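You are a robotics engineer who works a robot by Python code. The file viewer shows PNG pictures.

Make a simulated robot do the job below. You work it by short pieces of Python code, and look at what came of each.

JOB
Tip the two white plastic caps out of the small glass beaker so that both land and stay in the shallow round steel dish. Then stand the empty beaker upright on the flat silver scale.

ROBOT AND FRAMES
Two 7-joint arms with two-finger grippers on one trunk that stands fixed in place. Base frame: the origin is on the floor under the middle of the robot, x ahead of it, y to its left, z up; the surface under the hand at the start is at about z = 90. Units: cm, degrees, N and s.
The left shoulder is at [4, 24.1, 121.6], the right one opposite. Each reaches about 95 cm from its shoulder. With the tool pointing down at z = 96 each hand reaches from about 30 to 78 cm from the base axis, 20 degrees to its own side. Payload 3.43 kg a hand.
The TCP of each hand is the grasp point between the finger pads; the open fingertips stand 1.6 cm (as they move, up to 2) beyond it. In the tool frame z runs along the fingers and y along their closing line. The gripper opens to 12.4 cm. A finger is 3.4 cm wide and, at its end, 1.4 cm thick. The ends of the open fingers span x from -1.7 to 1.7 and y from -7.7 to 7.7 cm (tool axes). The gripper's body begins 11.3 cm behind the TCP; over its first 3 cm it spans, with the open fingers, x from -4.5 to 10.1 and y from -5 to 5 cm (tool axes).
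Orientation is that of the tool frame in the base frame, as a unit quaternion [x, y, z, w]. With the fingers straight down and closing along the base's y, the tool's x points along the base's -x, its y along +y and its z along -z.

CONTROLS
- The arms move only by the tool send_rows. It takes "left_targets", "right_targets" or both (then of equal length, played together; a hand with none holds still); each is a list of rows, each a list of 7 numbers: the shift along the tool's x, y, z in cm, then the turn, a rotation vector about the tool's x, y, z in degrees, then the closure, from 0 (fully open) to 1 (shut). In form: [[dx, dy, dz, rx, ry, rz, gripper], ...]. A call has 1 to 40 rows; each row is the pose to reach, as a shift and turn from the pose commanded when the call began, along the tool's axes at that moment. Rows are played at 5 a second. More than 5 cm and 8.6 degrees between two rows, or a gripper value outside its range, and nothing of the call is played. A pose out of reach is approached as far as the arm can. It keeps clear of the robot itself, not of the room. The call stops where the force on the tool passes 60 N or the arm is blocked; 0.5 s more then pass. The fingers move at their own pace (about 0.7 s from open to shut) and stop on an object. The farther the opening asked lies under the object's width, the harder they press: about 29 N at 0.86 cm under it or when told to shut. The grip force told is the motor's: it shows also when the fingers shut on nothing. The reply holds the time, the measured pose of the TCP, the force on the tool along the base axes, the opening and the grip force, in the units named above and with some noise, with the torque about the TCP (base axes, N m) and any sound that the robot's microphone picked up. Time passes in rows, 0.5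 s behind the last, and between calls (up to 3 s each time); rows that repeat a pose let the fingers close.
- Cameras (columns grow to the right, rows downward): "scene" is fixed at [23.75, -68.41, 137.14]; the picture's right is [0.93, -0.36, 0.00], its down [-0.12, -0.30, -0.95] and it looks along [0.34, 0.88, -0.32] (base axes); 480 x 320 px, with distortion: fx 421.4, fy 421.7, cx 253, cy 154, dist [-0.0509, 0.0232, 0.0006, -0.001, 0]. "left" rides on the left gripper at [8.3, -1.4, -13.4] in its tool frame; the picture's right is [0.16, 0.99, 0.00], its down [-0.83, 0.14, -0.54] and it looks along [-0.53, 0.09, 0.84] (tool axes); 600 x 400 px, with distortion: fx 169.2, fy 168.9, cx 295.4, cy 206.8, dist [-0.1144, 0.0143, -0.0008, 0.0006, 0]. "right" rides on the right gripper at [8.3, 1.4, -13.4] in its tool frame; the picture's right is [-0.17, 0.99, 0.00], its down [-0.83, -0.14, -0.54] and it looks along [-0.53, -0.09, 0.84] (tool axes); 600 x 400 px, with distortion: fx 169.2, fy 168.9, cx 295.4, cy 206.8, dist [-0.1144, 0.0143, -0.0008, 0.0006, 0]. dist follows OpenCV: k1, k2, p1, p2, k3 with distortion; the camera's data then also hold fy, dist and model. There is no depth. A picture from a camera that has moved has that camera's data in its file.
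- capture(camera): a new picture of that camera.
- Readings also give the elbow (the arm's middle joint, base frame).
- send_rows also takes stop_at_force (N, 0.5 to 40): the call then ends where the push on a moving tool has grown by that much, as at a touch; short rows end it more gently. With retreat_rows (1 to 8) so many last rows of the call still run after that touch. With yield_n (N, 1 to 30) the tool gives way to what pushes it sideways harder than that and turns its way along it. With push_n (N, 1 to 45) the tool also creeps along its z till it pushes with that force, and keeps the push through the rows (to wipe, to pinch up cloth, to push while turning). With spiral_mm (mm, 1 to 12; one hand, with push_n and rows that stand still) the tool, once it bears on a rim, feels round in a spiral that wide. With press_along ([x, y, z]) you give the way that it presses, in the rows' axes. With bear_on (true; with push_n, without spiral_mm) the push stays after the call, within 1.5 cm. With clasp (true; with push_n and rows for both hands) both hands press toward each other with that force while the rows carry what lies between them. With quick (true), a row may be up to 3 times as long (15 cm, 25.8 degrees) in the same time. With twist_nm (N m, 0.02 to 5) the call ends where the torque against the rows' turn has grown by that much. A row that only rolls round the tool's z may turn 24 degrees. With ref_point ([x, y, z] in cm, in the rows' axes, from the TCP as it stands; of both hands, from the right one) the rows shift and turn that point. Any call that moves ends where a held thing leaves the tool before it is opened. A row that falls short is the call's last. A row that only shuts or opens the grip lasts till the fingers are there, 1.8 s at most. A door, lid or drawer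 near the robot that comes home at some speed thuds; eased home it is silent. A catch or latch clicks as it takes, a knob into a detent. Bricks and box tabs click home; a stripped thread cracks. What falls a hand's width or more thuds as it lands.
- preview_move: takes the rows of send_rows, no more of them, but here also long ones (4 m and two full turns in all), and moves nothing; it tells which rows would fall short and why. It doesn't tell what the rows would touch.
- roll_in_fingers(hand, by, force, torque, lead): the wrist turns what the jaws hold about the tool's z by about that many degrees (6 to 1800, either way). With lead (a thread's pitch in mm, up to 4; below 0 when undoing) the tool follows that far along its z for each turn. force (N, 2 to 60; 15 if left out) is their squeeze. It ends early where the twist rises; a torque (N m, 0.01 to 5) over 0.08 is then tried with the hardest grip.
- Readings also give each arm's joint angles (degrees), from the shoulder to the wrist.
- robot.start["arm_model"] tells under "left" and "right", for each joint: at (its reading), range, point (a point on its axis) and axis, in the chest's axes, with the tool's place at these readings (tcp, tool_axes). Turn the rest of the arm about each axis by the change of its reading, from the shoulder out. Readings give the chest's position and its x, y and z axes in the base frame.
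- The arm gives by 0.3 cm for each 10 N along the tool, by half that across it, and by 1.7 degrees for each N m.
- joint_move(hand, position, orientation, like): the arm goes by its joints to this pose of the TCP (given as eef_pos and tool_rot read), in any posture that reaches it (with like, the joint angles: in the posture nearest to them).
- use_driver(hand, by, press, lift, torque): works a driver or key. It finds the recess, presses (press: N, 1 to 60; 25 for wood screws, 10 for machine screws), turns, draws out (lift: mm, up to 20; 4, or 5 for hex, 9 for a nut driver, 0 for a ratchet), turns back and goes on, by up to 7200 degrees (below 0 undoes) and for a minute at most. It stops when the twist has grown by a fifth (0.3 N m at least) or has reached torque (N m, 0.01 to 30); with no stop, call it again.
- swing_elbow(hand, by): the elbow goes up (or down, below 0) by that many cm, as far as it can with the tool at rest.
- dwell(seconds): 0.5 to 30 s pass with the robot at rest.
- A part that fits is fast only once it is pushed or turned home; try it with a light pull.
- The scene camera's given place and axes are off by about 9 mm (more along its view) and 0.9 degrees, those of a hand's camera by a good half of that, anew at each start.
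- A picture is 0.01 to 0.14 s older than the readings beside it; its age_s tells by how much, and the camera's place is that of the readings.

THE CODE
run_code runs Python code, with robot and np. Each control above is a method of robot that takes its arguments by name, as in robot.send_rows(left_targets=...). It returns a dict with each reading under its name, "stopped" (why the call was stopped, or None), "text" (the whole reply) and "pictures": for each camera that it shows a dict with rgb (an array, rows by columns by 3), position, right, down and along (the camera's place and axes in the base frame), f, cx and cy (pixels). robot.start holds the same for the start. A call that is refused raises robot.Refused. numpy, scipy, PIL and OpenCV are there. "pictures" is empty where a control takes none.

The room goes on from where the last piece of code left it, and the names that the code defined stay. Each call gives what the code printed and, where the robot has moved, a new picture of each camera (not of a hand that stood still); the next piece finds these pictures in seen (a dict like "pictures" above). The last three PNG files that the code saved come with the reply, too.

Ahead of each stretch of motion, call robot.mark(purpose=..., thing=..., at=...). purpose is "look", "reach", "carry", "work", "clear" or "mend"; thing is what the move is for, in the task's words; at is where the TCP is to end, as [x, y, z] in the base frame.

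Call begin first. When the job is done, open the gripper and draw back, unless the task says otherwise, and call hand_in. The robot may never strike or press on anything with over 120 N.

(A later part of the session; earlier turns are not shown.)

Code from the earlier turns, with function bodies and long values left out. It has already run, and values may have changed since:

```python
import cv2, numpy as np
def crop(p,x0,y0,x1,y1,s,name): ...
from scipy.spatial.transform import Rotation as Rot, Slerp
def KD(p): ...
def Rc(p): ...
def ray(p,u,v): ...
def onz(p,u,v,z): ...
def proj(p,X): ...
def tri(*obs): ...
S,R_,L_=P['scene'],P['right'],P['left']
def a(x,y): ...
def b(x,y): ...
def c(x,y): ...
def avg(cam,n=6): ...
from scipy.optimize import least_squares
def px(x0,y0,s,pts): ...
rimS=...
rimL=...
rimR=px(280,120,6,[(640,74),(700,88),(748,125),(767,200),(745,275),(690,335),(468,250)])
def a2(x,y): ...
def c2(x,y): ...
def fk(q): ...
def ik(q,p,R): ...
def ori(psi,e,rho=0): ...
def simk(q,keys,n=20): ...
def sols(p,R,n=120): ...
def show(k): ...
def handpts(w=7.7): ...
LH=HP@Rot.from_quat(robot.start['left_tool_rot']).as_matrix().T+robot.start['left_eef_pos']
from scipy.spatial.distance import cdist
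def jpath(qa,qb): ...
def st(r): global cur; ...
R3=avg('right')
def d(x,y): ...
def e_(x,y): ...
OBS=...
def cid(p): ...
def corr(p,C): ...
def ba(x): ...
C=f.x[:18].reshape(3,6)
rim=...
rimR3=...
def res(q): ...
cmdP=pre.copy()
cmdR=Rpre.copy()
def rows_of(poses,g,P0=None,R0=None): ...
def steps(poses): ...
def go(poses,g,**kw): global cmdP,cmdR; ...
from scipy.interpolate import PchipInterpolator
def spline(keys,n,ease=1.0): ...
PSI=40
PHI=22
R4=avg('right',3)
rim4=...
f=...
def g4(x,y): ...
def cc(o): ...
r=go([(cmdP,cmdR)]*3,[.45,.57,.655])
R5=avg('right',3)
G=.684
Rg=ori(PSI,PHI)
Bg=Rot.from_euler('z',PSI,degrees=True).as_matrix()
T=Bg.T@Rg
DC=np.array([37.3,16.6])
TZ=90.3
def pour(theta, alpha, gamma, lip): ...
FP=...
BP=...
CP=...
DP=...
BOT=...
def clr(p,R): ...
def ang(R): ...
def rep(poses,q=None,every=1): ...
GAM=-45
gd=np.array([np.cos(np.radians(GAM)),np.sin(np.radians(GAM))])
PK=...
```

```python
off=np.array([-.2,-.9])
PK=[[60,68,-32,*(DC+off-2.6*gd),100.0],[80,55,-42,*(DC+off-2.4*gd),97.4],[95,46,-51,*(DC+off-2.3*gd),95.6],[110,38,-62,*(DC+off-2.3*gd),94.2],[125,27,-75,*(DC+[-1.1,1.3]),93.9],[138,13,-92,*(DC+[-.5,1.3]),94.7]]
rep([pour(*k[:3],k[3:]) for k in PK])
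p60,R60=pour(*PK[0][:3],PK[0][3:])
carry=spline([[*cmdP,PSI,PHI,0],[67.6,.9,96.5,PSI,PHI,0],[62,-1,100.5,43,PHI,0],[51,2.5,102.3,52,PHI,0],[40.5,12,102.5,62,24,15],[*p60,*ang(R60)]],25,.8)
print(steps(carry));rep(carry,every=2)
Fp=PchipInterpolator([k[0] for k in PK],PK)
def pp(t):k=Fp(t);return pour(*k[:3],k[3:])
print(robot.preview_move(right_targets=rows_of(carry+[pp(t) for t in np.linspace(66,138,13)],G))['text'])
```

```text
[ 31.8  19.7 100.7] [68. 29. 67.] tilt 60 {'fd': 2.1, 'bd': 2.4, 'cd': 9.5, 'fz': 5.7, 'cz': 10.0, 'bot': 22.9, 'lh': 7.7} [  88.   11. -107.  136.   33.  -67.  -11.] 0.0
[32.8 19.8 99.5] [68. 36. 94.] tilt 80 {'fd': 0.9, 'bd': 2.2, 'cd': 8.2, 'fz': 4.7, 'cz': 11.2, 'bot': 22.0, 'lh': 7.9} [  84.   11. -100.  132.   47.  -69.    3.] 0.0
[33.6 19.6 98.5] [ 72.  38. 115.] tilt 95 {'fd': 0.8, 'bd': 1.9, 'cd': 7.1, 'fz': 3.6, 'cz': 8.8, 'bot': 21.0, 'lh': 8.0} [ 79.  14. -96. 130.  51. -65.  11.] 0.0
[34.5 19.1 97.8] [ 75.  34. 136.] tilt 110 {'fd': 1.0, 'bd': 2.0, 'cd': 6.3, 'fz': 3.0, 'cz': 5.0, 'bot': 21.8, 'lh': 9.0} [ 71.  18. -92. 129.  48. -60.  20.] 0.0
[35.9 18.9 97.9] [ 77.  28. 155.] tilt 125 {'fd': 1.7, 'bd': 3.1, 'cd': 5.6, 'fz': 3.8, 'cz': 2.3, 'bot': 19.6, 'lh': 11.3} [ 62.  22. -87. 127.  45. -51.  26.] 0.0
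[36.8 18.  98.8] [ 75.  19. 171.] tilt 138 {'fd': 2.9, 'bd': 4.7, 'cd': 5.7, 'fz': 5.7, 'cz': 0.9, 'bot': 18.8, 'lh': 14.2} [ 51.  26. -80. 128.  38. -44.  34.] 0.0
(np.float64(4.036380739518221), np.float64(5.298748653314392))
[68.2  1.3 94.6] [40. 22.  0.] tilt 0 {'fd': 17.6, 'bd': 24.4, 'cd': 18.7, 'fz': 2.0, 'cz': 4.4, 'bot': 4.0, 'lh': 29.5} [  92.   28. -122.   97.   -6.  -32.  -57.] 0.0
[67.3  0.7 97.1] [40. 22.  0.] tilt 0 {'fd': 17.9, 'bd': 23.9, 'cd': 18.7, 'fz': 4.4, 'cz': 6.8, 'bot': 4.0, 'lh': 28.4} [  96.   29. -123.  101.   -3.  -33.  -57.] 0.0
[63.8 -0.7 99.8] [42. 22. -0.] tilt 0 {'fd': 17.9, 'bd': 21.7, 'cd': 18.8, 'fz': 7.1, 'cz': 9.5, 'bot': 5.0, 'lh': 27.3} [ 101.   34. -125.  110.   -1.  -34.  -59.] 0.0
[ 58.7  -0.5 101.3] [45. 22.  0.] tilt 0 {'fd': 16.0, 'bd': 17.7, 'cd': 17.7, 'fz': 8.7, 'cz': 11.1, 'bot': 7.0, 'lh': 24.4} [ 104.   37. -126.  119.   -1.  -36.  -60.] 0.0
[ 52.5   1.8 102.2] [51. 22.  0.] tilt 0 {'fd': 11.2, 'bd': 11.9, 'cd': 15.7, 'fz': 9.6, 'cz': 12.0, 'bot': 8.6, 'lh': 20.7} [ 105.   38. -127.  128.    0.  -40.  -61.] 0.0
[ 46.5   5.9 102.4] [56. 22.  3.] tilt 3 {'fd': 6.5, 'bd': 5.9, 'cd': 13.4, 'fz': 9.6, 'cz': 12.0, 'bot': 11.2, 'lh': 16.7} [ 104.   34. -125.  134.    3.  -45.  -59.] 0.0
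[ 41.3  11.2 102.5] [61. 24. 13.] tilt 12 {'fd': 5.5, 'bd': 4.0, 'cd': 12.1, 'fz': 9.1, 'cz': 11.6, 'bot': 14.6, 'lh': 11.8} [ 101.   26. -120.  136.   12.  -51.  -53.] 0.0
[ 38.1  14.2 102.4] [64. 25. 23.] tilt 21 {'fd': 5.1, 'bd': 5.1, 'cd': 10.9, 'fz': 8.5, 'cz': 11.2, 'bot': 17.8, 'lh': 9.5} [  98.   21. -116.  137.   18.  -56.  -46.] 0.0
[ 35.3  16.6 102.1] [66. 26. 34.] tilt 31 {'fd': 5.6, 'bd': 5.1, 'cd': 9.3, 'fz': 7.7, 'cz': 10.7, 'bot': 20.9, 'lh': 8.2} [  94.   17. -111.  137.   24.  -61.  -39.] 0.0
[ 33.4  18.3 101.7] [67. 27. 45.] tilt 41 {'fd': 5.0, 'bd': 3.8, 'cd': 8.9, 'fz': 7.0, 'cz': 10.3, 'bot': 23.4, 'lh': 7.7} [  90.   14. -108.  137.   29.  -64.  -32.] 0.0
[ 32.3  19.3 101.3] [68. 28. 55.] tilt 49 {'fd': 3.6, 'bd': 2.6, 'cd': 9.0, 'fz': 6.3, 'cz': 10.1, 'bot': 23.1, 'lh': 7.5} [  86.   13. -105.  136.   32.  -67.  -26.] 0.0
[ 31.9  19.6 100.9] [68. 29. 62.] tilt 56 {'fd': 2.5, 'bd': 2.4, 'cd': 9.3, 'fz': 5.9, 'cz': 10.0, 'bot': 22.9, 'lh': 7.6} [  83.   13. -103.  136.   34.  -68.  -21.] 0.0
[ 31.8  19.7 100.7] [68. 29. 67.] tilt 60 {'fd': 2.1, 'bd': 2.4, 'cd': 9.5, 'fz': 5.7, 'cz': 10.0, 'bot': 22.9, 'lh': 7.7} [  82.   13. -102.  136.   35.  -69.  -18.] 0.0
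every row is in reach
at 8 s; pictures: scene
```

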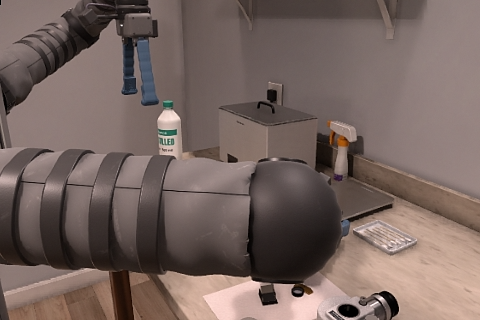

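```python
PK=[[60,68,-29,*(DC+[-1.2,0]),100.0],[80,55,-40,*(DC+[-1.1,0]),97.6],[95,46,-50,*(DC+[-1.1,0]),95.8],[110,38,-62,*(DC+[-1.1,.2]),94.3],[125,27,-75,*(DC+[-.8,1.0]),93.9],[138,13,-92,*(DC+[-.4,1.2]),95.0]]
Fp=PchipInterpolator([k[0] for k in PK],PK)
rep([pp(t) for t in range(60,139,10)])
p60,R60=pp(60)
carry=spline([[*cmdP,PSI,PHI,0],[67.6,.9,96.5,PSI,PHI,0],[62,-1,100.5,43,PHI,0],[51,2.5,102.3,52,PHI,0],[40.5,12,102.5,63,24,15],[*p60,*ang(R60)]],26,.9)
robot.mark(purpose='carry',thing='small glass beaker with the two caps, to the steel dish',at=p60.tolist())
r=go(carry,G);print([l for l in r['text'].split('\n') if 'sound' in l.lower()])
R6=avg('right',3);crop(R6,170,90,450,330,3.5,'a.png')
L6=avg('left',3);crop(L6,190,70,320,200,7,'b.png')
```

```text
[ 32.6  18.6 100.7] [71. 29. 67.] tilt 60 {'fd': 2.9, 'bd': 2.3, 'cd': 9.4, 'fz': 5.7, 'cz': 10.0, 'bot': 21.7, 'lh': 7.9} [  88.   15. -107.  135.   31.  -59.  -18.] 0.0
[ 33.   18.8 100.2] [70. 33. 80.] tilt 70 {'fd': 2.1, 'bd': 2.2, 'cd': 9.1, 'fz': 5.3, 'cz': 10.9, 'bot': 21.9, 'lh': 7.5} [  87.   14. -103.  134.   40.  -63.   -9.] 0.0
[33.5 18.9 99.7] [70. 36. 94.] tilt 80 {'fd': 1.5, 'bd': 2.2, 'cd': 8.5, 'fz': 4.9, 'cz': 11.4, 'bot': 21.0, 'lh': 7.7} [  85.   14. -101.  132.   47.  -64.   -2.] 0.0
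[34.  18.9 99. ] [ 72.  38. 108.] tilt 90 {'fd': 1.2, 'bd': 2.2, 'cd': 7.8, 'fz': 4.1, 'cz': 10.3, 'bot': 20.5, 'lh': 7.9} [ 82.  15. -98. 130.  51. -63.   5.] 0.0
[34.6 18.8 98.4] [ 74.  37. 122.] tilt 100 {'fd': 1.1, 'bd': 2.1, 'cd': 7.0, 'fz': 3.4, 'cz': 7.7, 'bot': 20.4, 'lh': 8.0} [ 77.  17. -96. 129.  51. -61.  12.] 0.0
[35.2 18.6 97.9] [ 75.  34. 136.] tilt 110 {'fd': 1.3, 'bd': 2.4, 'cd': 6.4, 'fz': 3.1, 'cz': 5.1, 'bot': 21.1, 'lh': 9.2} [ 71.  20. -93. 128.  49. -58.  18.] 0.0
[35.9 18.7 97.8] [ 76.  30. 149.] tilt 120 {'fd': 1.8, 'bd': 3.0, 'cd': 5.8, 'fz': 3.5, 'cz': 3.1, 'bot': 19.8, 'lh': 10.6} [ 66.  22. -89. 127.  47. -53.  23.] 0.0
[36.5 18.4 98.2] [ 77.  25. 161.] tilt 130 {'fd': 2.5, 'bd': 3.9, 'cd': 5.7, 'fz': 4.4, 'cz': 1.7, 'bot': 18.9, 'lh': 12.4} [ 59.  24. -85. 127.  43. -48.  29.] 0.0
stopped None t 13.8 pos [32.59, 18.55, 100.73] rot [0.862, 0.032, 0.182, -0.472] F [0.5, 0.2, -0.6] T [0.01, 0.0, 0.01] w 4.68 g 22.3 q [85.0, 16.3, -104.0, 135.4, 33.6, -60.3, -22.2] el [39.91, -31.24, 118.08]
[]
at 14 s; pictures: scene, right, a.png, b.png
```

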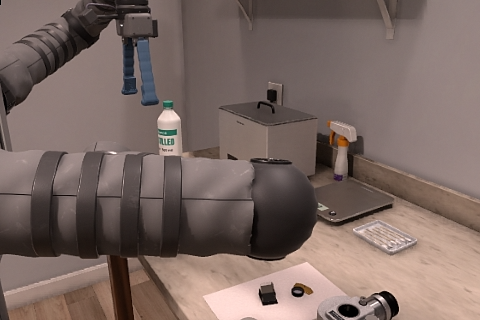

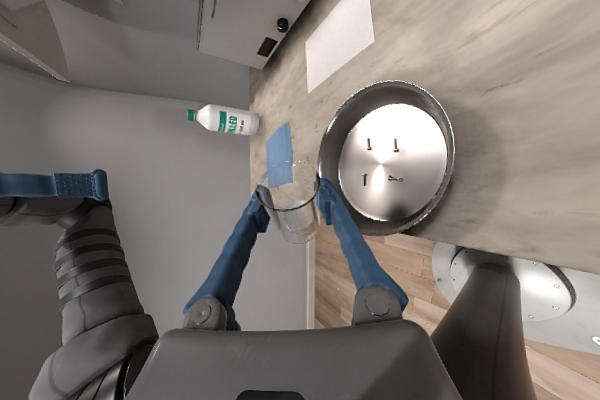

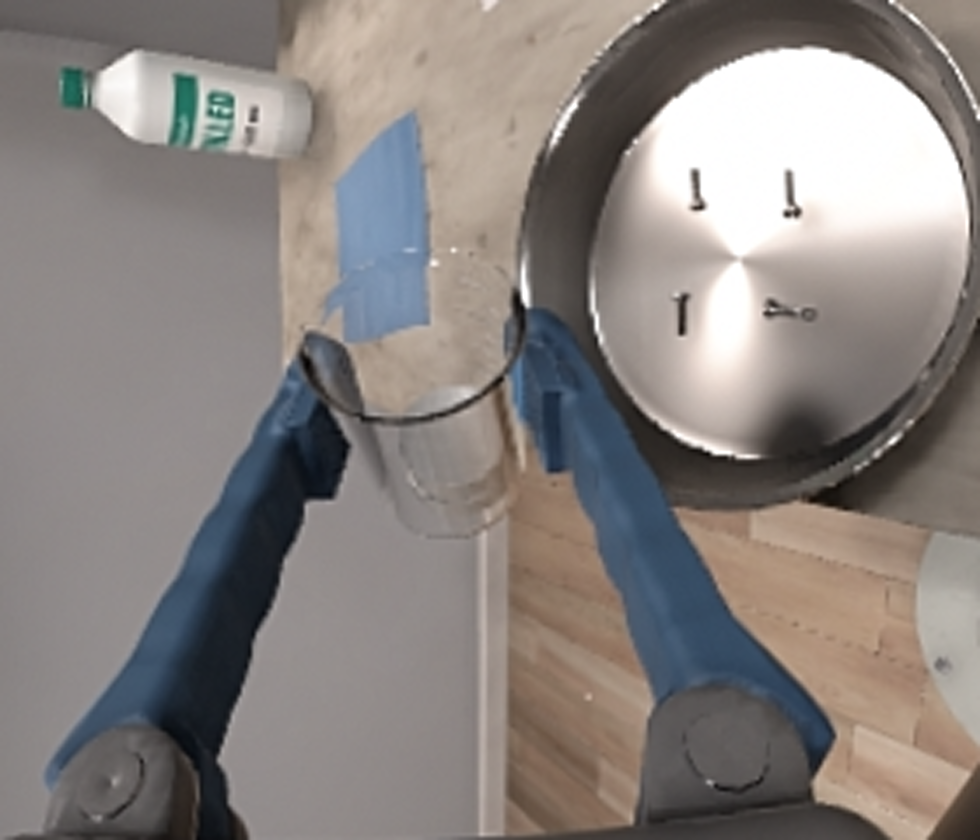

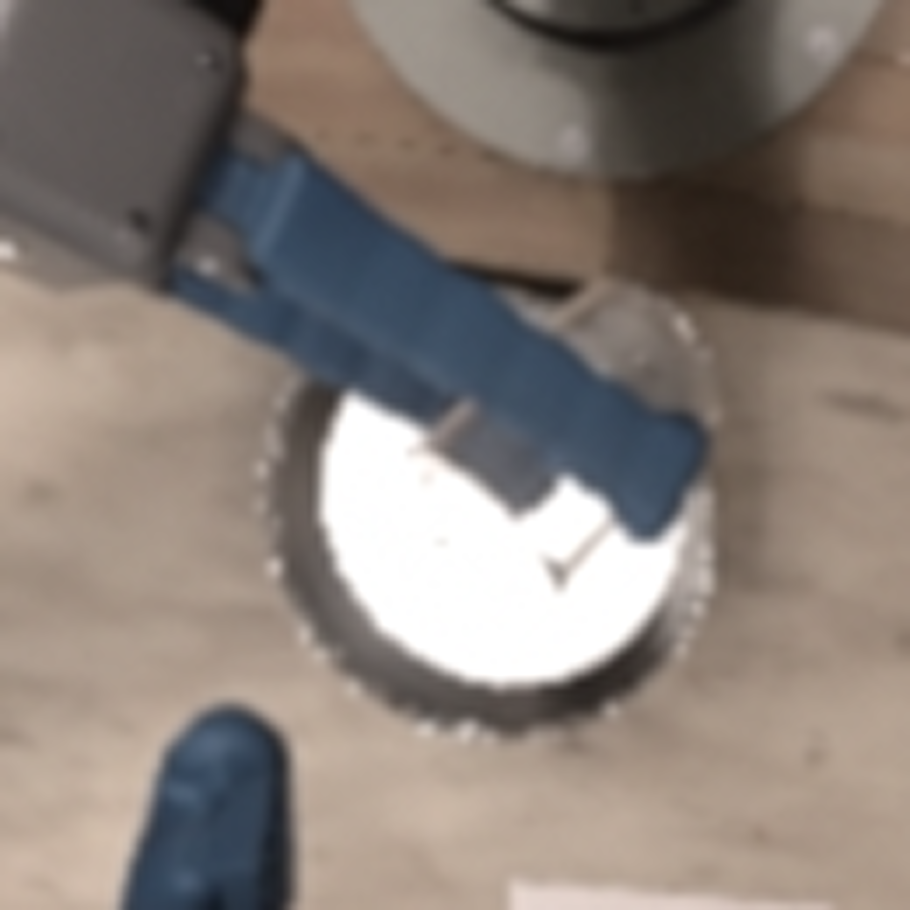

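```python
rimR6=px(170,90,3.5,[(527,270),(535,200),(560,130),(605,62),(660,8),(905,8),(965,85),(950,370),(905,430),(860,470),(800,497),(730,505)])+[(395,81),(453,150)]
def res(q):
    return [w*(np.linalg.norm(onz(corr(p,C),u,v,q[2])[:2]-q[:2])-q[3]) for p,pts,w in((S,rimS,.3),(L_,rimL,.7),(R_,rimR,.7),(R3,rimR3,1),(R6,rimR6,2)) for u,v in pts]
f=least_squares(res,[37,16,94,7.5]);print('dish rim',f.x.round(2),np.std(f.fun).round(2))
print('floor centre',tri((corr(R3,C),85+53.6,215+49.6),(corr(R6,C),*px(170,90,3.5,[(738,260)])[0])))
crop(R6,250,150,340,250,10,'a.png')
```

```text
dish rim [37.32 16.43 94.01  7.32] 0.19
floor centre (array([37.19, 16.98, 90.66]), [0.06, 0.06])
at 14 s; pictures: a.png
```

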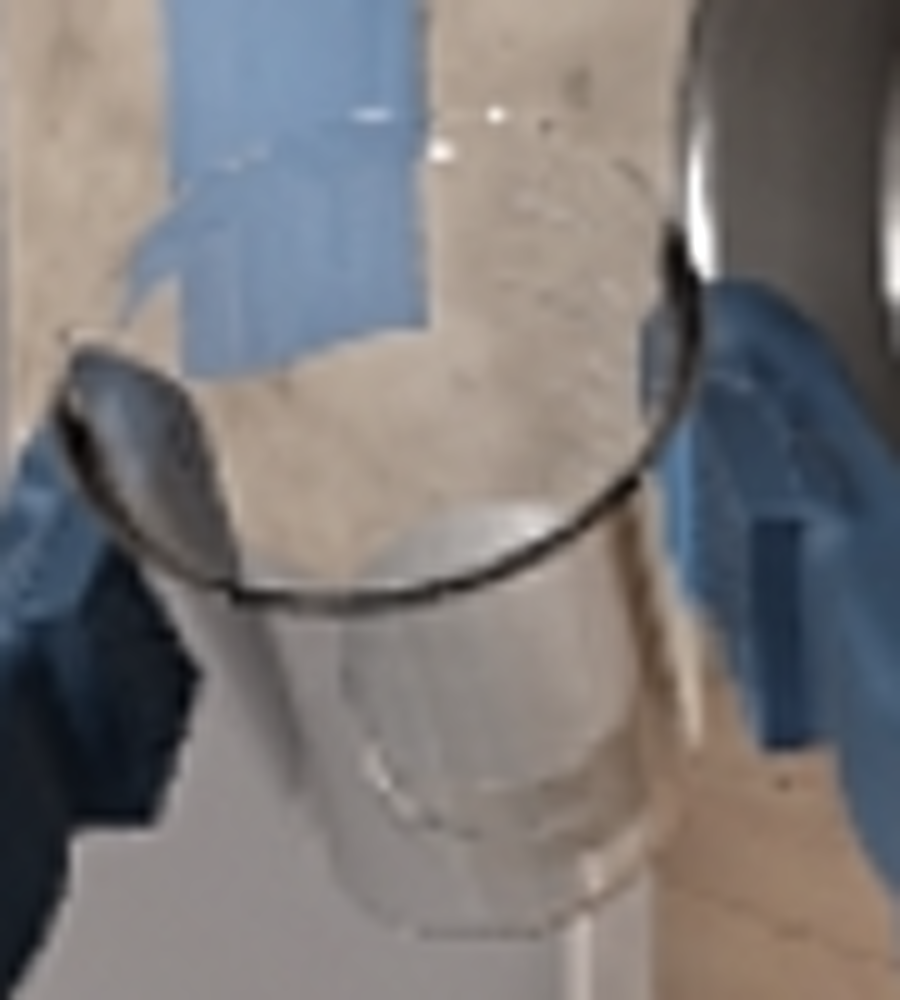

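```python
ths=[62,66,71,77,83,88,93,97,100,103,105.5,108,110,112,114,116,118,120,122,123.7,125]
ps=[pp(t) for t in ths];print(steps(ps))
robot.mark(purpose='work',thing='tip the two white plastic caps into the steel dish',at=ps[-1][0].tolist())
r=go(ps,G);print(r['text'][-300:])
R7=avg('right',3);crop(R7,170,60,450,300,3.5,'a.png')
L7=avg('left',3);crop(L7,190,70,320,200,7,'b.png')
```

```text
(np.float64(0.4732540849282687), np.float64(8.359778090934316))
stopped None t 18.4 pos [36.26, 18.58, 97.95] rot [0.664, -0.54, -0.227, -0.465] F [0.4, 1.0, 0.0] T [0.01, 0.03, 0.01] w 4.68 g 22.1 q [59.8, 22.8, -84.3, 126.9, 47.7, -52.2, 22.3] el [34.31, -35.39, 104.06]
h: 4.68
right_grip_force: 22.1
right_joint angles: [59.8, 22.8, -84.3, 126.9, 47.7, -52.2, 22.3]
right_elbow: [34.31, -35.39, 104.06]
right joints allow a turn about the tool's z of: [190.0, -320.0]
chest position: [-0.08, 0.03, 121.65]
chest axes: [[1.0, 0.0, 0.0], [0.0, 1.0, 0.0], [0.0, 0.0, 1.0]]
at 18 s; pictures: scene, right, a.png, b.png
```

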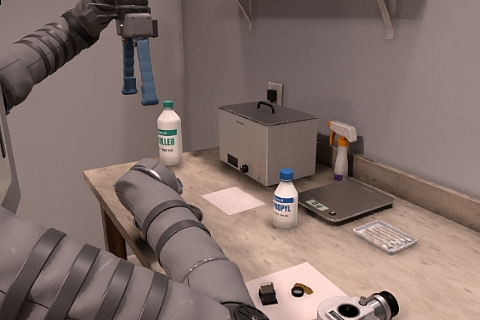

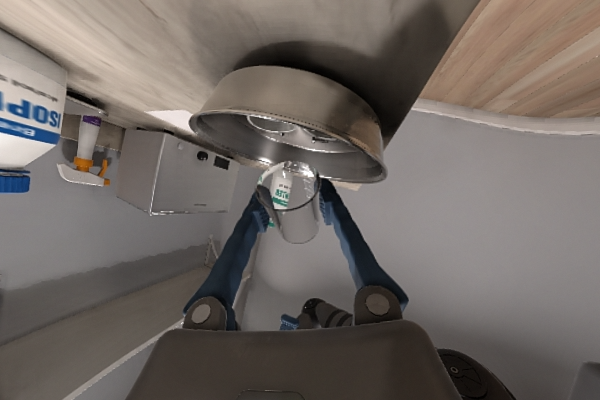

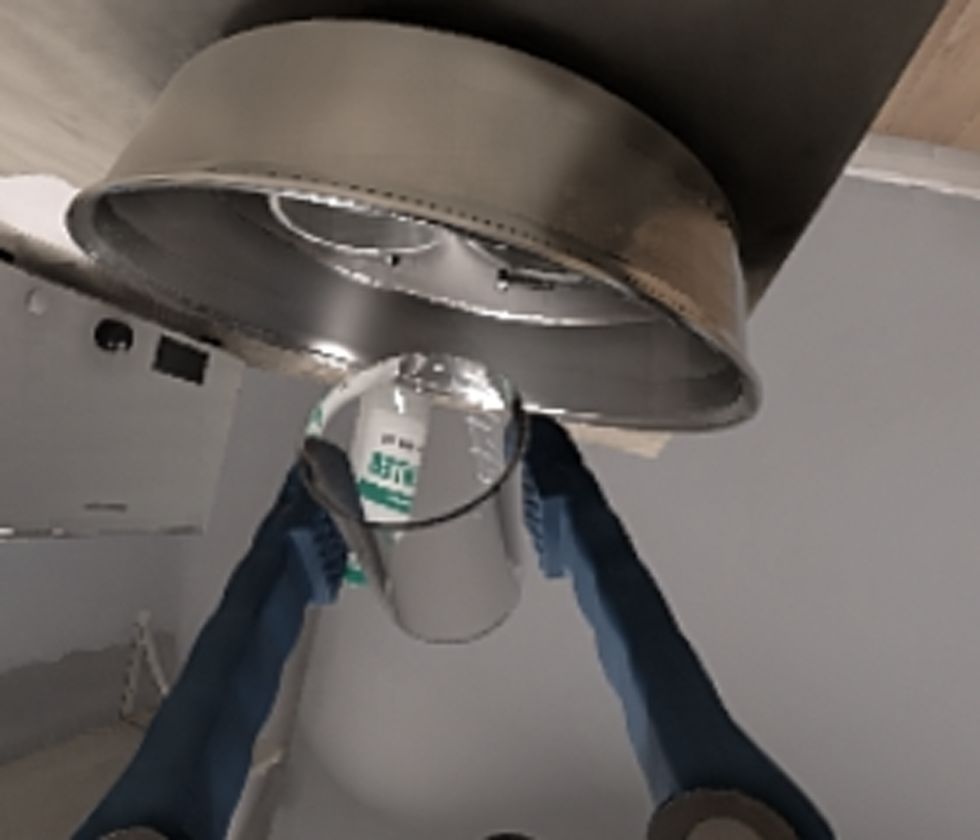

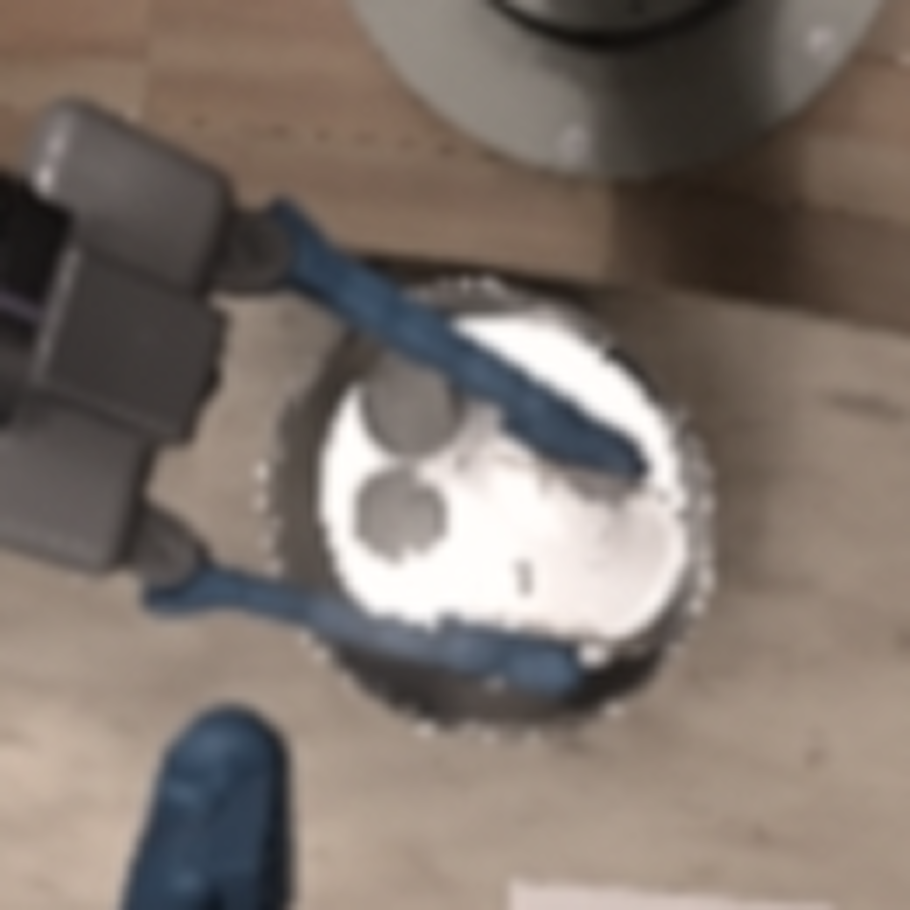

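```python
print(ang(cmdR))
SC=np.array([80.8,15.0]);PS=48
hs=np.array([np.cos(np.radians(PS)),np.sin(np.radians(PS))])
keys=[[*cmdP,*ang(cmdR)],[37,17.3,101.5,74,28,138],[44,9.5,103.5,62,25,80],[54,1.5,103,50,22,30],[65.5,-.2,101.5,44,PHI,0],[*(SC-7*hs),99.8,47,PHI,0],[*SC,97.2,PS,PHI,0]]
back=spline(keys,36,.7);print(steps(back));rep(back,every=2)
print(robot.preview_move(right_targets=rows_of(back+[(np.r_[SC,95.3],ori(PS,PHI))],G))['text'])
```

```text
[ 76.66783944  27.50706561 155.21048926]
(np.float64(3.2771984075700007), np.float64(8.265811798741508))
[36.3 18.5 98.4] [ 76.  28. 153.] tilt 124 {'fd': 2.4, 'bd': 3.8, 'cd': 5.9, 'fz': 4.2, 'cz': 2.8, 'bot': 19.4, 'lh': 10.9} [ 60.  23. -84. 127.  47. -53.  22.] 0.0
[36.5 18.1 99.8] [ 76.  28. 148.] tilt 121 {'fd': 3.6, 'bd': 5.1, 'cd': 6.9, 'fz': 5.4, 'cz': 4.6, 'bot': 19.6, 'lh': 9.6} [ 63.  23. -85. 129.  48. -54.  20.] 0.0
[ 36.9  17.5 101.3] [ 74.  28. 140.] tilt 117 {'fd': 4.7, 'bd': 6.5, 'cd': 8.1, 'fz': 6.7, 'cz': 6.5, 'bot': 19.9, 'lh': 8.4} [ 67.  24. -85. 130.  49. -55.  16.] 0.0
[ 37.6  16.5 102. ] [ 73.  28. 130.] tilt 111 {'fd': 5.0, 'bd': 6.4, 'cd': 8.9, 'fz': 7.1, 'cz': 8.0, 'bot': 19.3, 'lh': 8.1} [ 70.  25. -87. 131.  48. -55.  10.] 0.0
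[ 38.6  15.2 102.6] [ 70.  27. 119.] tilt 103 {'fd': 5.0, 'bd': 5.8, 'cd': 10.1, 'fz': 7.5, 'cz': 9.8, 'bot': 18.0, 'lh': 8.4} [ 73.  28. -89. 132.  45. -54.   3.] 0.0
[ 40.2  13.4 103.1] [ 68.  27. 107.] tilt 94 {'fd': 4.8, 'bd': 6.0, 'cd': 11.9, 'fz': 8.0, 'cz': 11.9, 'bot': 16.5, 'lh': 9.5} [ 76.  30. -91. 133.  42. -52.  -5.] 0.0
[ 42.1  11.4 103.4] [65. 26. 93.] tilt 83 {'fd': 4.6, 'bd': 6.5, 'cd': 12.1, 'fz': 8.5, 'cz': 12.9, 'bot': 14.8, 'lh': 10.5} [ 79.  34. -94. 133.  39. -49. -15.] 0.0
[ 44.2   9.3 103.5] [62. 25. 79.] tilt 71 {'fd': 4.8, 'bd': 5.5, 'cd': 12.8, 'fz': 8.5, 'cz': 12.3, 'bot': 13.1, 'lh': 12.0} [ 82.  37. -97. 133.  34. -47. -24.] 0.0
[ 46.6   6.8 103.4] [58. 24. 64.] tilt 59 {'fd': 7.6, 'bd': 6.5, 'cd': 14.7, 'fz': 8.4, 'cz': 11.4, 'bot': 11.6, 'lh': 14.3} [  85.   40. -101.  132.   29.  -44.  -34.] 0.0
[ 49.4   4.1 103.3] [55. 23. 49.] tilt 46 {'fd': 11.2, 'bd': 9.7, 'cd': 17.1, 'fz': 8.4, 'cz': 10.8, 'bot': 10.4, 'lh': 17.2} [  88.   43. -104.  131.   23.  -41.  -44.] 0.0
[ 52.7   2.  103.1] [51. 22. 35.] tilt 32 {'fd': 13.0, 'bd': 11.8, 'cd': 16.9, 'fz': 8.6, 'cz': 10.7, 'bot': 8.7, 'lh': 20.0} [  91.   44. -108.  127.   18.  -38.  -53.] 0.0
[ 57.    0.8 102.7] [48. 22. 19.] tilt 18 {'fd': 15.4, 'bd': 15.2, 'cd': 17.1, 'fz': 9.0, 'cz': 11.0, 'bot': 6.4, 'lh': 22.1} [  95.   42. -113.  121.   14.  -35.  -63.] 0.0
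[ 62.4  -0.  102. ] [45. 22.  3.] tilt 3 {'fd': 18.1, 'bd': 20.3, 'cd': 18.8, 'fz': 9.1, 'cz': 11.4, 'bot': 5.2, 'lh': 25.4} [  98.   38. -117.  112.    9.  -31.  -71.] 0.0
[ 67.3   0.3 101.3] [44. 22. -0.] tilt 0 {'fd': 20.3, 'bd': 24.3, 'cd': 20.9, 'fz': 8.6, 'cz': 11.0, 'bot': 4.8, 'lh': 28.4} [  97.   34. -117.  101.    6.  -24.  -74.] 0.0
[ 71.8   4.6 100.7] [46. 22. -0.] tilt 0 {'fd': 21.0, 'bd': 26.6, 'cd': 21.3, 'fz': 8.0, 'cz': 10.4, 'bot': 3.6, 'lh': 28.5} [  95.   25. -116.   88.    5.  -17.  -75.] 0.0
[ 75.5   9.2 100. ] [47. 22.  0.] tilt 0 {'fd': 22.1, 'bd': 29.0, 'cd': 21.7, 'fz': 7.3, 'cz': 9.7, 'bot': 2.5, 'lh': 28.0} [  93.   15. -116.   74.    4.   -9.  -76.] 0.0
[78.3 12.1 98.9] [47. 22.  0.] tilt 0 {'fd': 23.5, 'bd': 31.2, 'cd': 22.2, 'fz': 6.2, 'cz': 8.6, 'bot': 2.2, 'lh': 28.6} [  90.    8. -116.   60.    2.   -3.  -77.] 0.0
[80.2 14.3 97.6] [48. 22. -0.] tilt 0 {'fd': 24.6, 'bd': 32.9, 'cd': 22.7, 'fz': 5.0, 'cz': 7.4, 'bot': 2.7, 'lh': 29.4} [  87.    2. -116.   48.    1.    4.  -79.] 0.0
[80.8 15.  97.2] [48. 22. -0.] tilt 0 {'fd': 25.0, 'bd': 33.5, 'cd': 22.8, 'fz': 4.6, 'cz': 7.0, 'bot': 3.1, 'lh': 29.8} [  85.   -1. -116.   43.   -0.    6.  -79.] 0.0
every row is in reach
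at 18 s; pictures: scene
```

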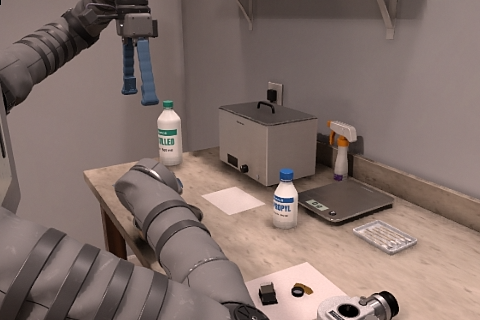

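```python
SC=np.array([81.3,14.8])
keys=[[*cmdP,*ang(cmdR)],[37,17.3,101.5,74,28,138],[44,9.5,103.5,62,25,80],[54,1.5,103,50,22,30],[66,-.7,101.5,45,PHI,0],[77.3,8.3,99.8,47,PHI,0],[*SC,97.0,PS,PHI,0]]
back=spline(keys,36,.7);print(steps(back),min(clr(*p)['bot'] for p in back))
pv=robot.preview_move(right_targets=rows_of(back+[(np.r_[SC,95.0],ori(PS,PHI))],G))['text'];print(pv)
if 'every row' in pv:
    robot.mark(purpose='carry',thing='empty beaker, onto the flat silver scale',at=[*SC,95.6])
    r=go(back,G)
    R8=avg('right',3);crop(R8,170,110,430,320,4,'a.png')
    L8=avg('left',3);crop(L8,190,70,320,200,7,'b.png')
    S8=avg('scene',3);crop(S8,270,140,420,250,6,'c.png')
```

```text
(np.float64(3.320099867810734), np.float64(8.381348397766034)) 3.431698677006249
every row is in reach
stopped None t 26.1 pos [81.25, 14.66, 96.88] rot [0.761, 0.334, 0.509, -0.225] F [-0.1, -0.1, -0.6] T [0.01, 0.01, -0.03] w 4.68 g 22.6 q [85.1, -1.4, -115.7, 41.6, -2.9, 7.4, -76.7] el [40.27, -19.93, 117.06]
at 26 s; pictures: scene, right, a.png, b.png, c.png
```

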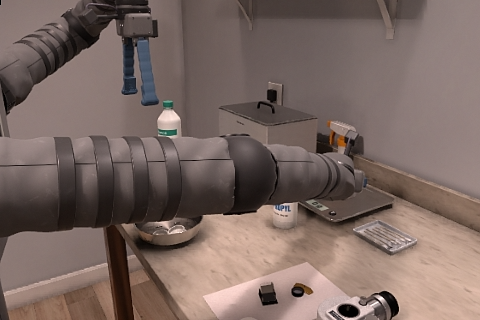

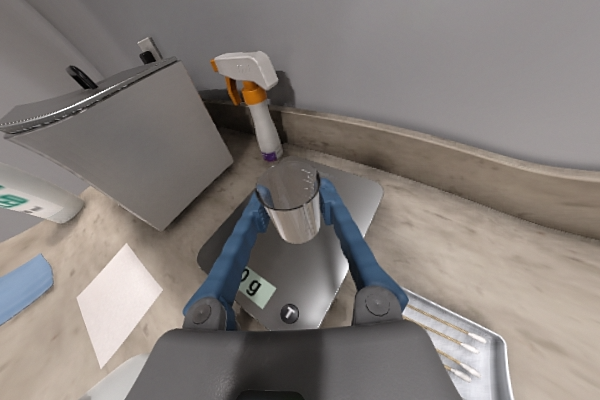

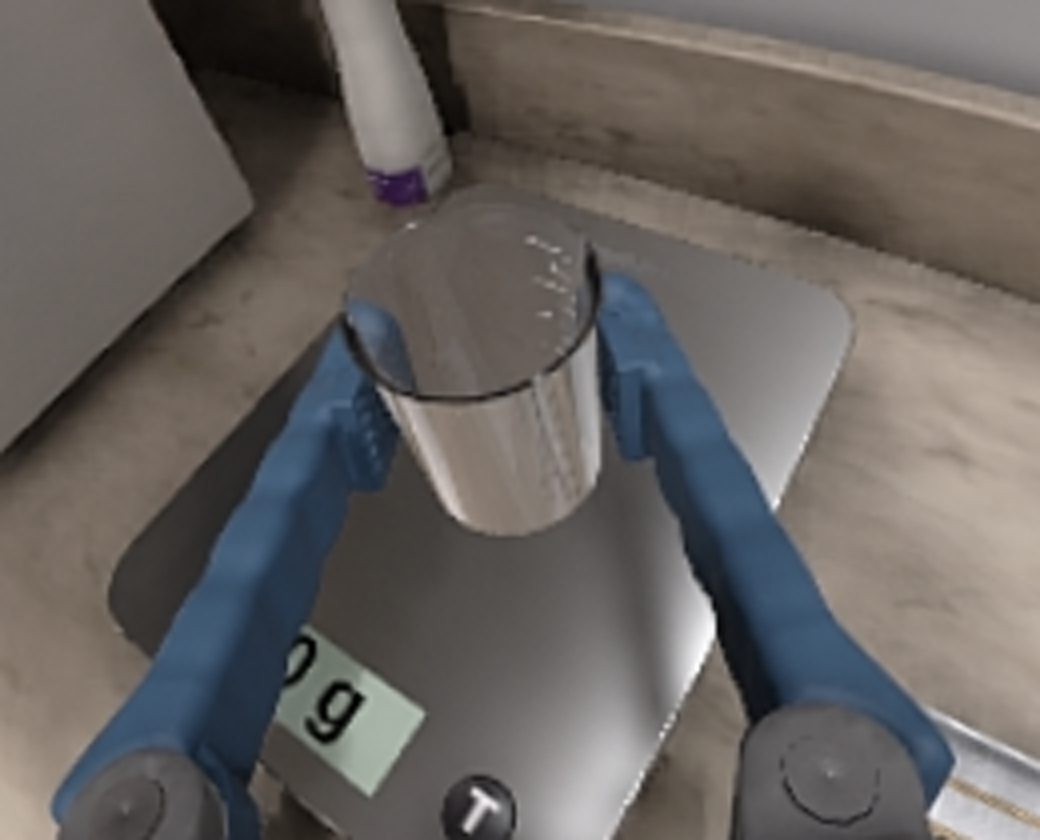

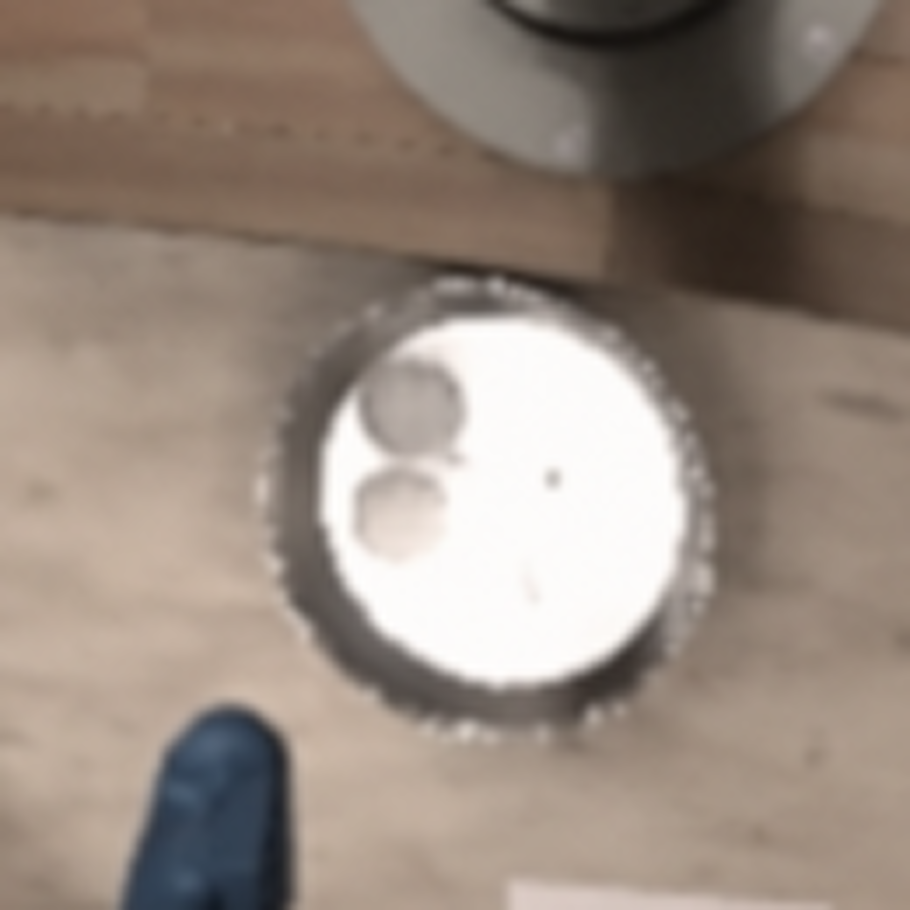

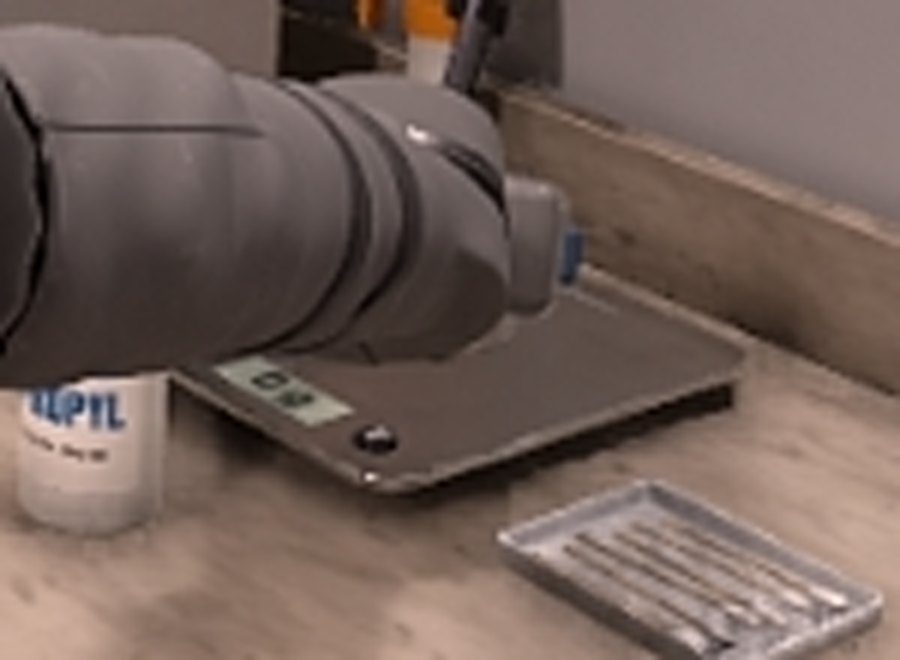

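```python
zs=[96.7,96.4,96.2,96.05,95.9,95.75,95.6,95.45,95.3,95.15,95.0]
r=go([(np.r_[SC,z],ori(PS,PHI-.3)) for z in zs],G,stop_at_force=2.5);print(r['text'][:300])
R9=avg('right',3);crop(R9,170,110,430,320,4,'a.png')
```

```text
stopped stopped in row 10 (right hand): the force on the tool changed by as much as was asked; the commanded pose now lies on the row's line, as far along as the tool got t 28.5 pos [81.27, 14.67, 95.61] rot [0.757, 0.337, 0.511, -0.23] F [-1.4, -0.5, 2.0] T [-0.02, -0.04, 0.02] w 4.68 g 22.0 q [82.2, -1.8, -112.4, 38.8, -4.9, 9.3, -79.8] el [39.95, -20.1, 115.27]
time: 28.5
left_eef_pos: [34.02, 23.93, 120.29]
left_tool_rot: [-0.093, 0.996, -0.001, 0.0]
left_wrist_force: [-0.4, -0.4, 1.0]
left_wrist_torque: [-0.02, 0.04, 0.0]
left_gripper_width: 12.38
left_grip_force: 0.0
left_joint angles: [117.3, 56.9, -77.7, 124.9, -109.6, 139.4, -147.5]
left_elbow: [23.4
at 29 s; pictures: scene, right, a.png
```

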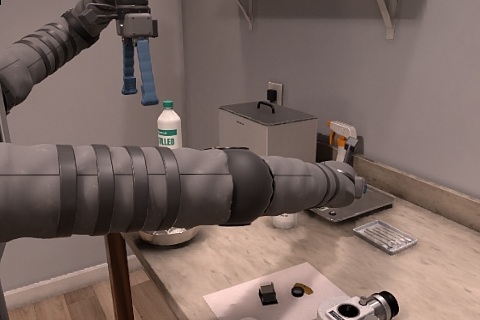

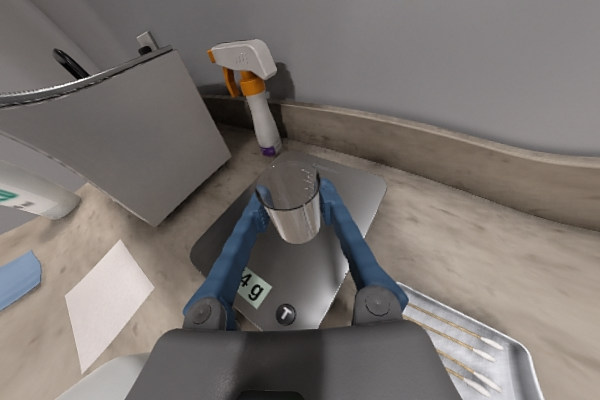

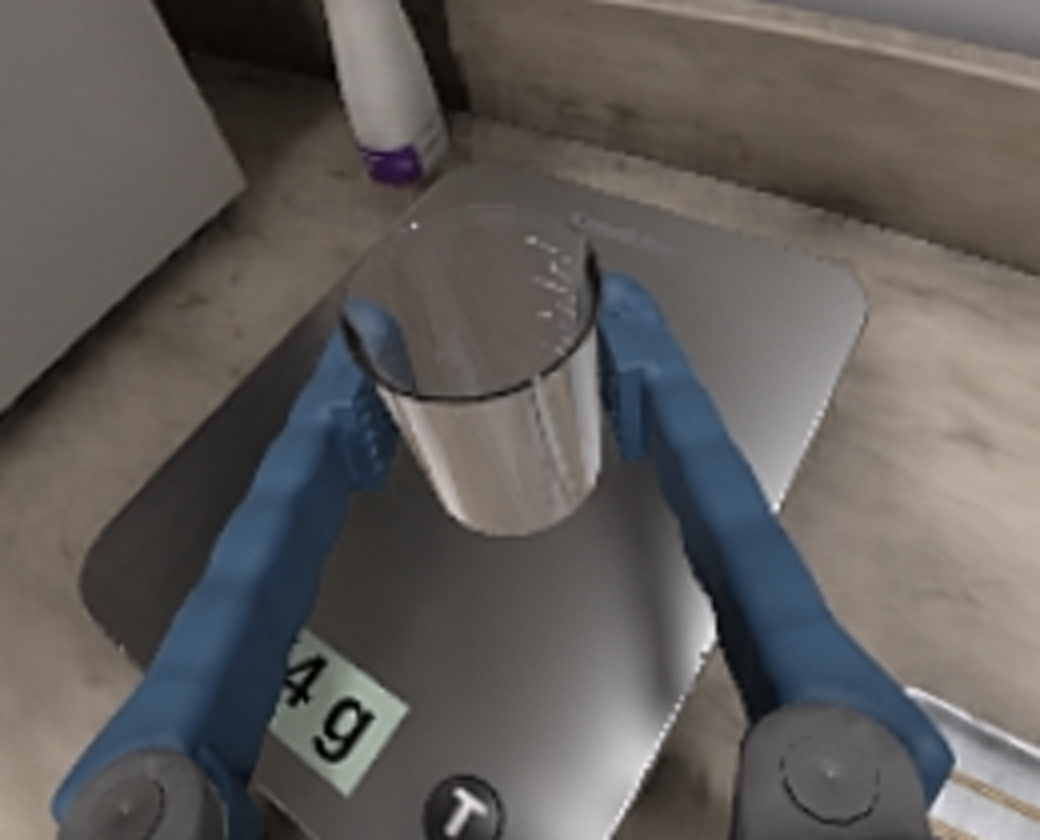

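```python
A0=ang(cmdR)
ret=spline([[*cmdP,*A0],[*(cmdP[:2]-4*hs),99.2,*A0],[*(cmdP[:2]-11*hs+[1,-.9]),108,*A0]],10)
print(steps(ret),min(clr(*p)['bot'] for p in ret))
robot.mark(purpose='clear',thing='empty beaker on the scale',at=ret[-1][0].tolist())
r=go([(cmdP,cmdR)]*2,[.55,.3])
if r['right_gripper_width']>8:r=go(ret,.3)
R10=avg('right',4);crop(R10,200,110,400,300,5,'a.png')
L10=avg('left',4);crop(L10,160,90,330,300,5,'b.png')
S10=avg('scene',4);crop(S10,120,185,220,260,9,'c.png')
```

```text
(np.float64(2.4652542025986963), np.float64(7.624837651002006e-15)) 2.8234153673808793
stopped None t 29.9 pos [81.26, 14.68, 95.59] rot [0.757, 0.337, 0.511, -0.23] F [0.3, 0.5, 1.2] T [-0.02, 0.02, 0.0] w 8.63 g 0.0 q [82.2, -1.8, -112.4, 38.8, -4.9, 9.2, -79.8] el [39.95, -20.1, 115.27]
stopped None t 32.3 pos [74.89, 5.84, 108.04] rot [0.756, 0.336, 0.512, -0.229] F [1.2, -0.7, -0.2] T [-0.02, 0.01, 0.01] w 8.63 g 0.0 q [105.3, 19.8, -122.2, 80.9, 3.8, -5.4, -69.1] el [38.77, -33.97, 129.5]
at 32 s; pictures: scene, right, a.png, b.png, c.png
```

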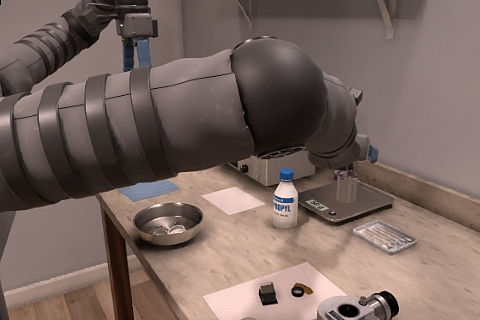

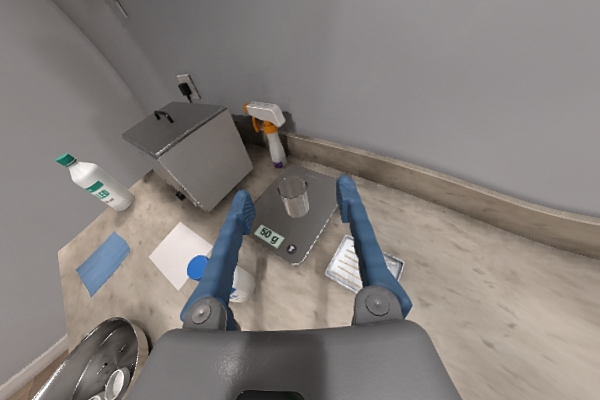

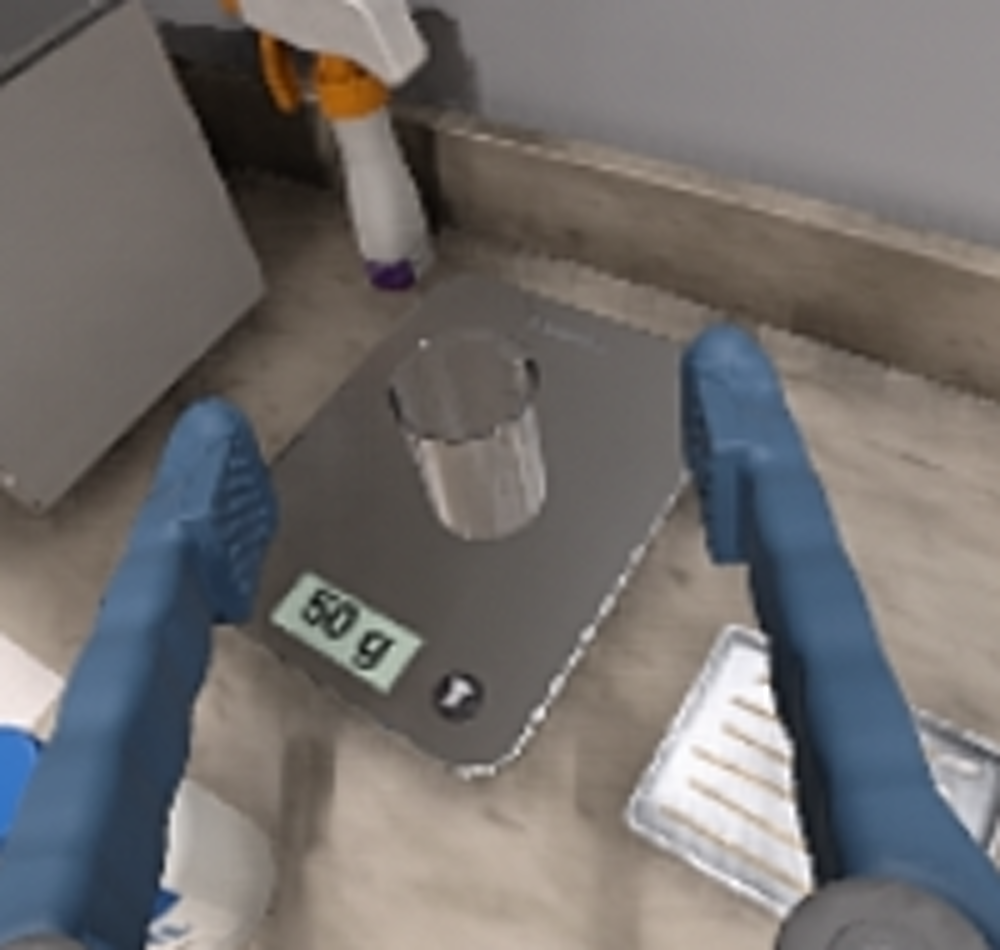

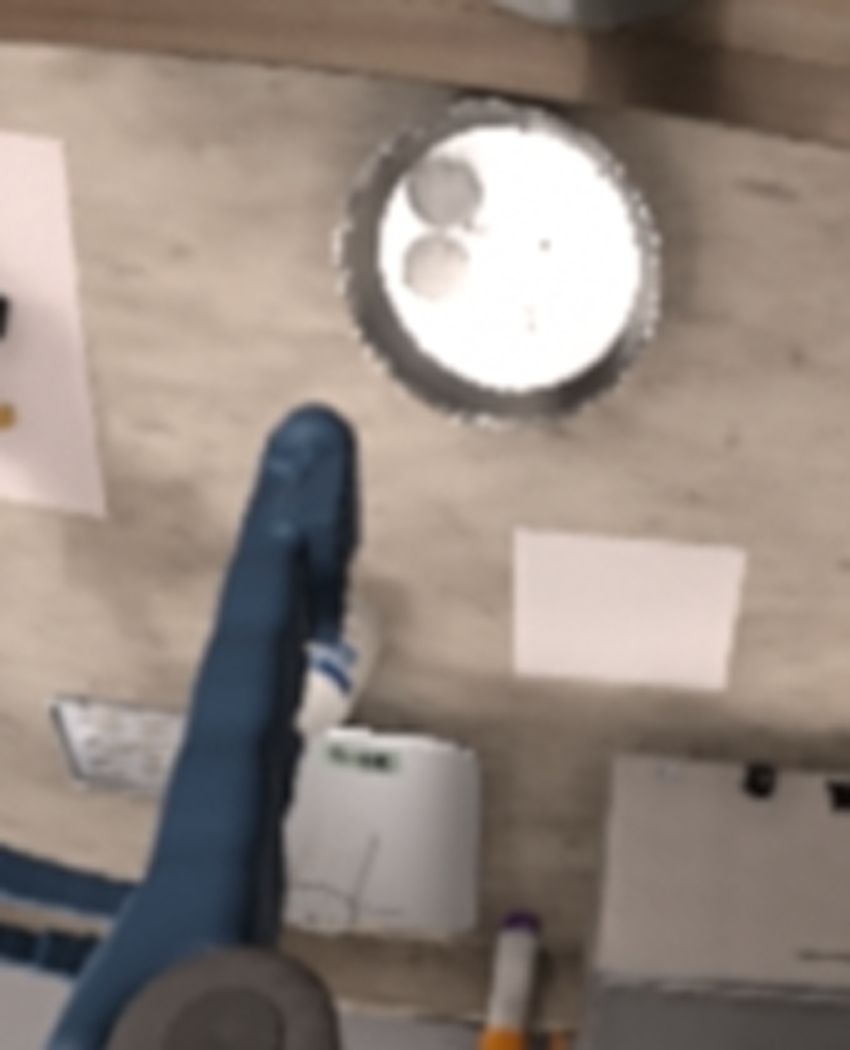

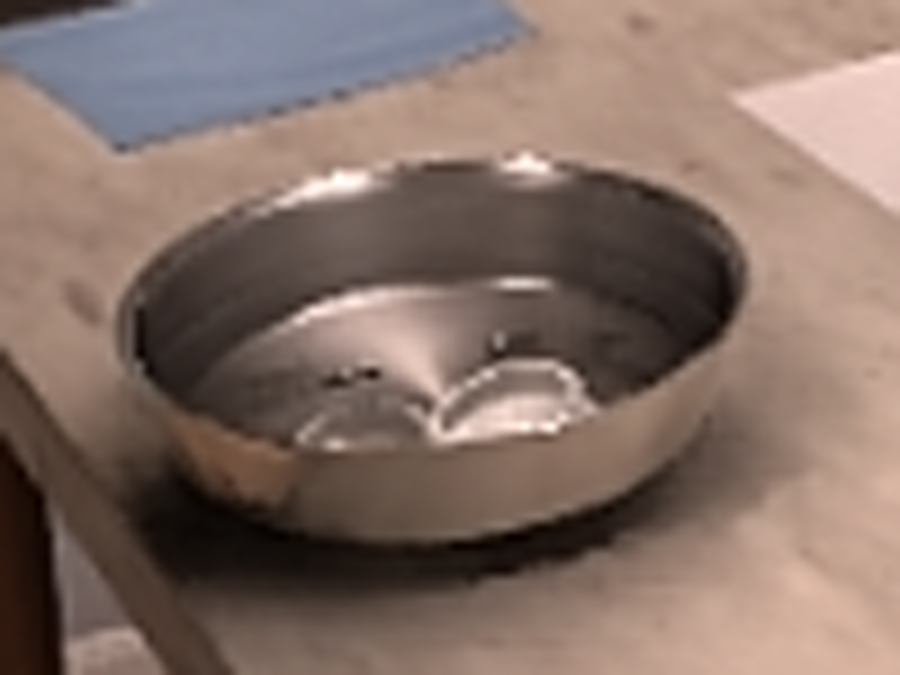

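Request:
hand_in()

```text
Handed in.
```

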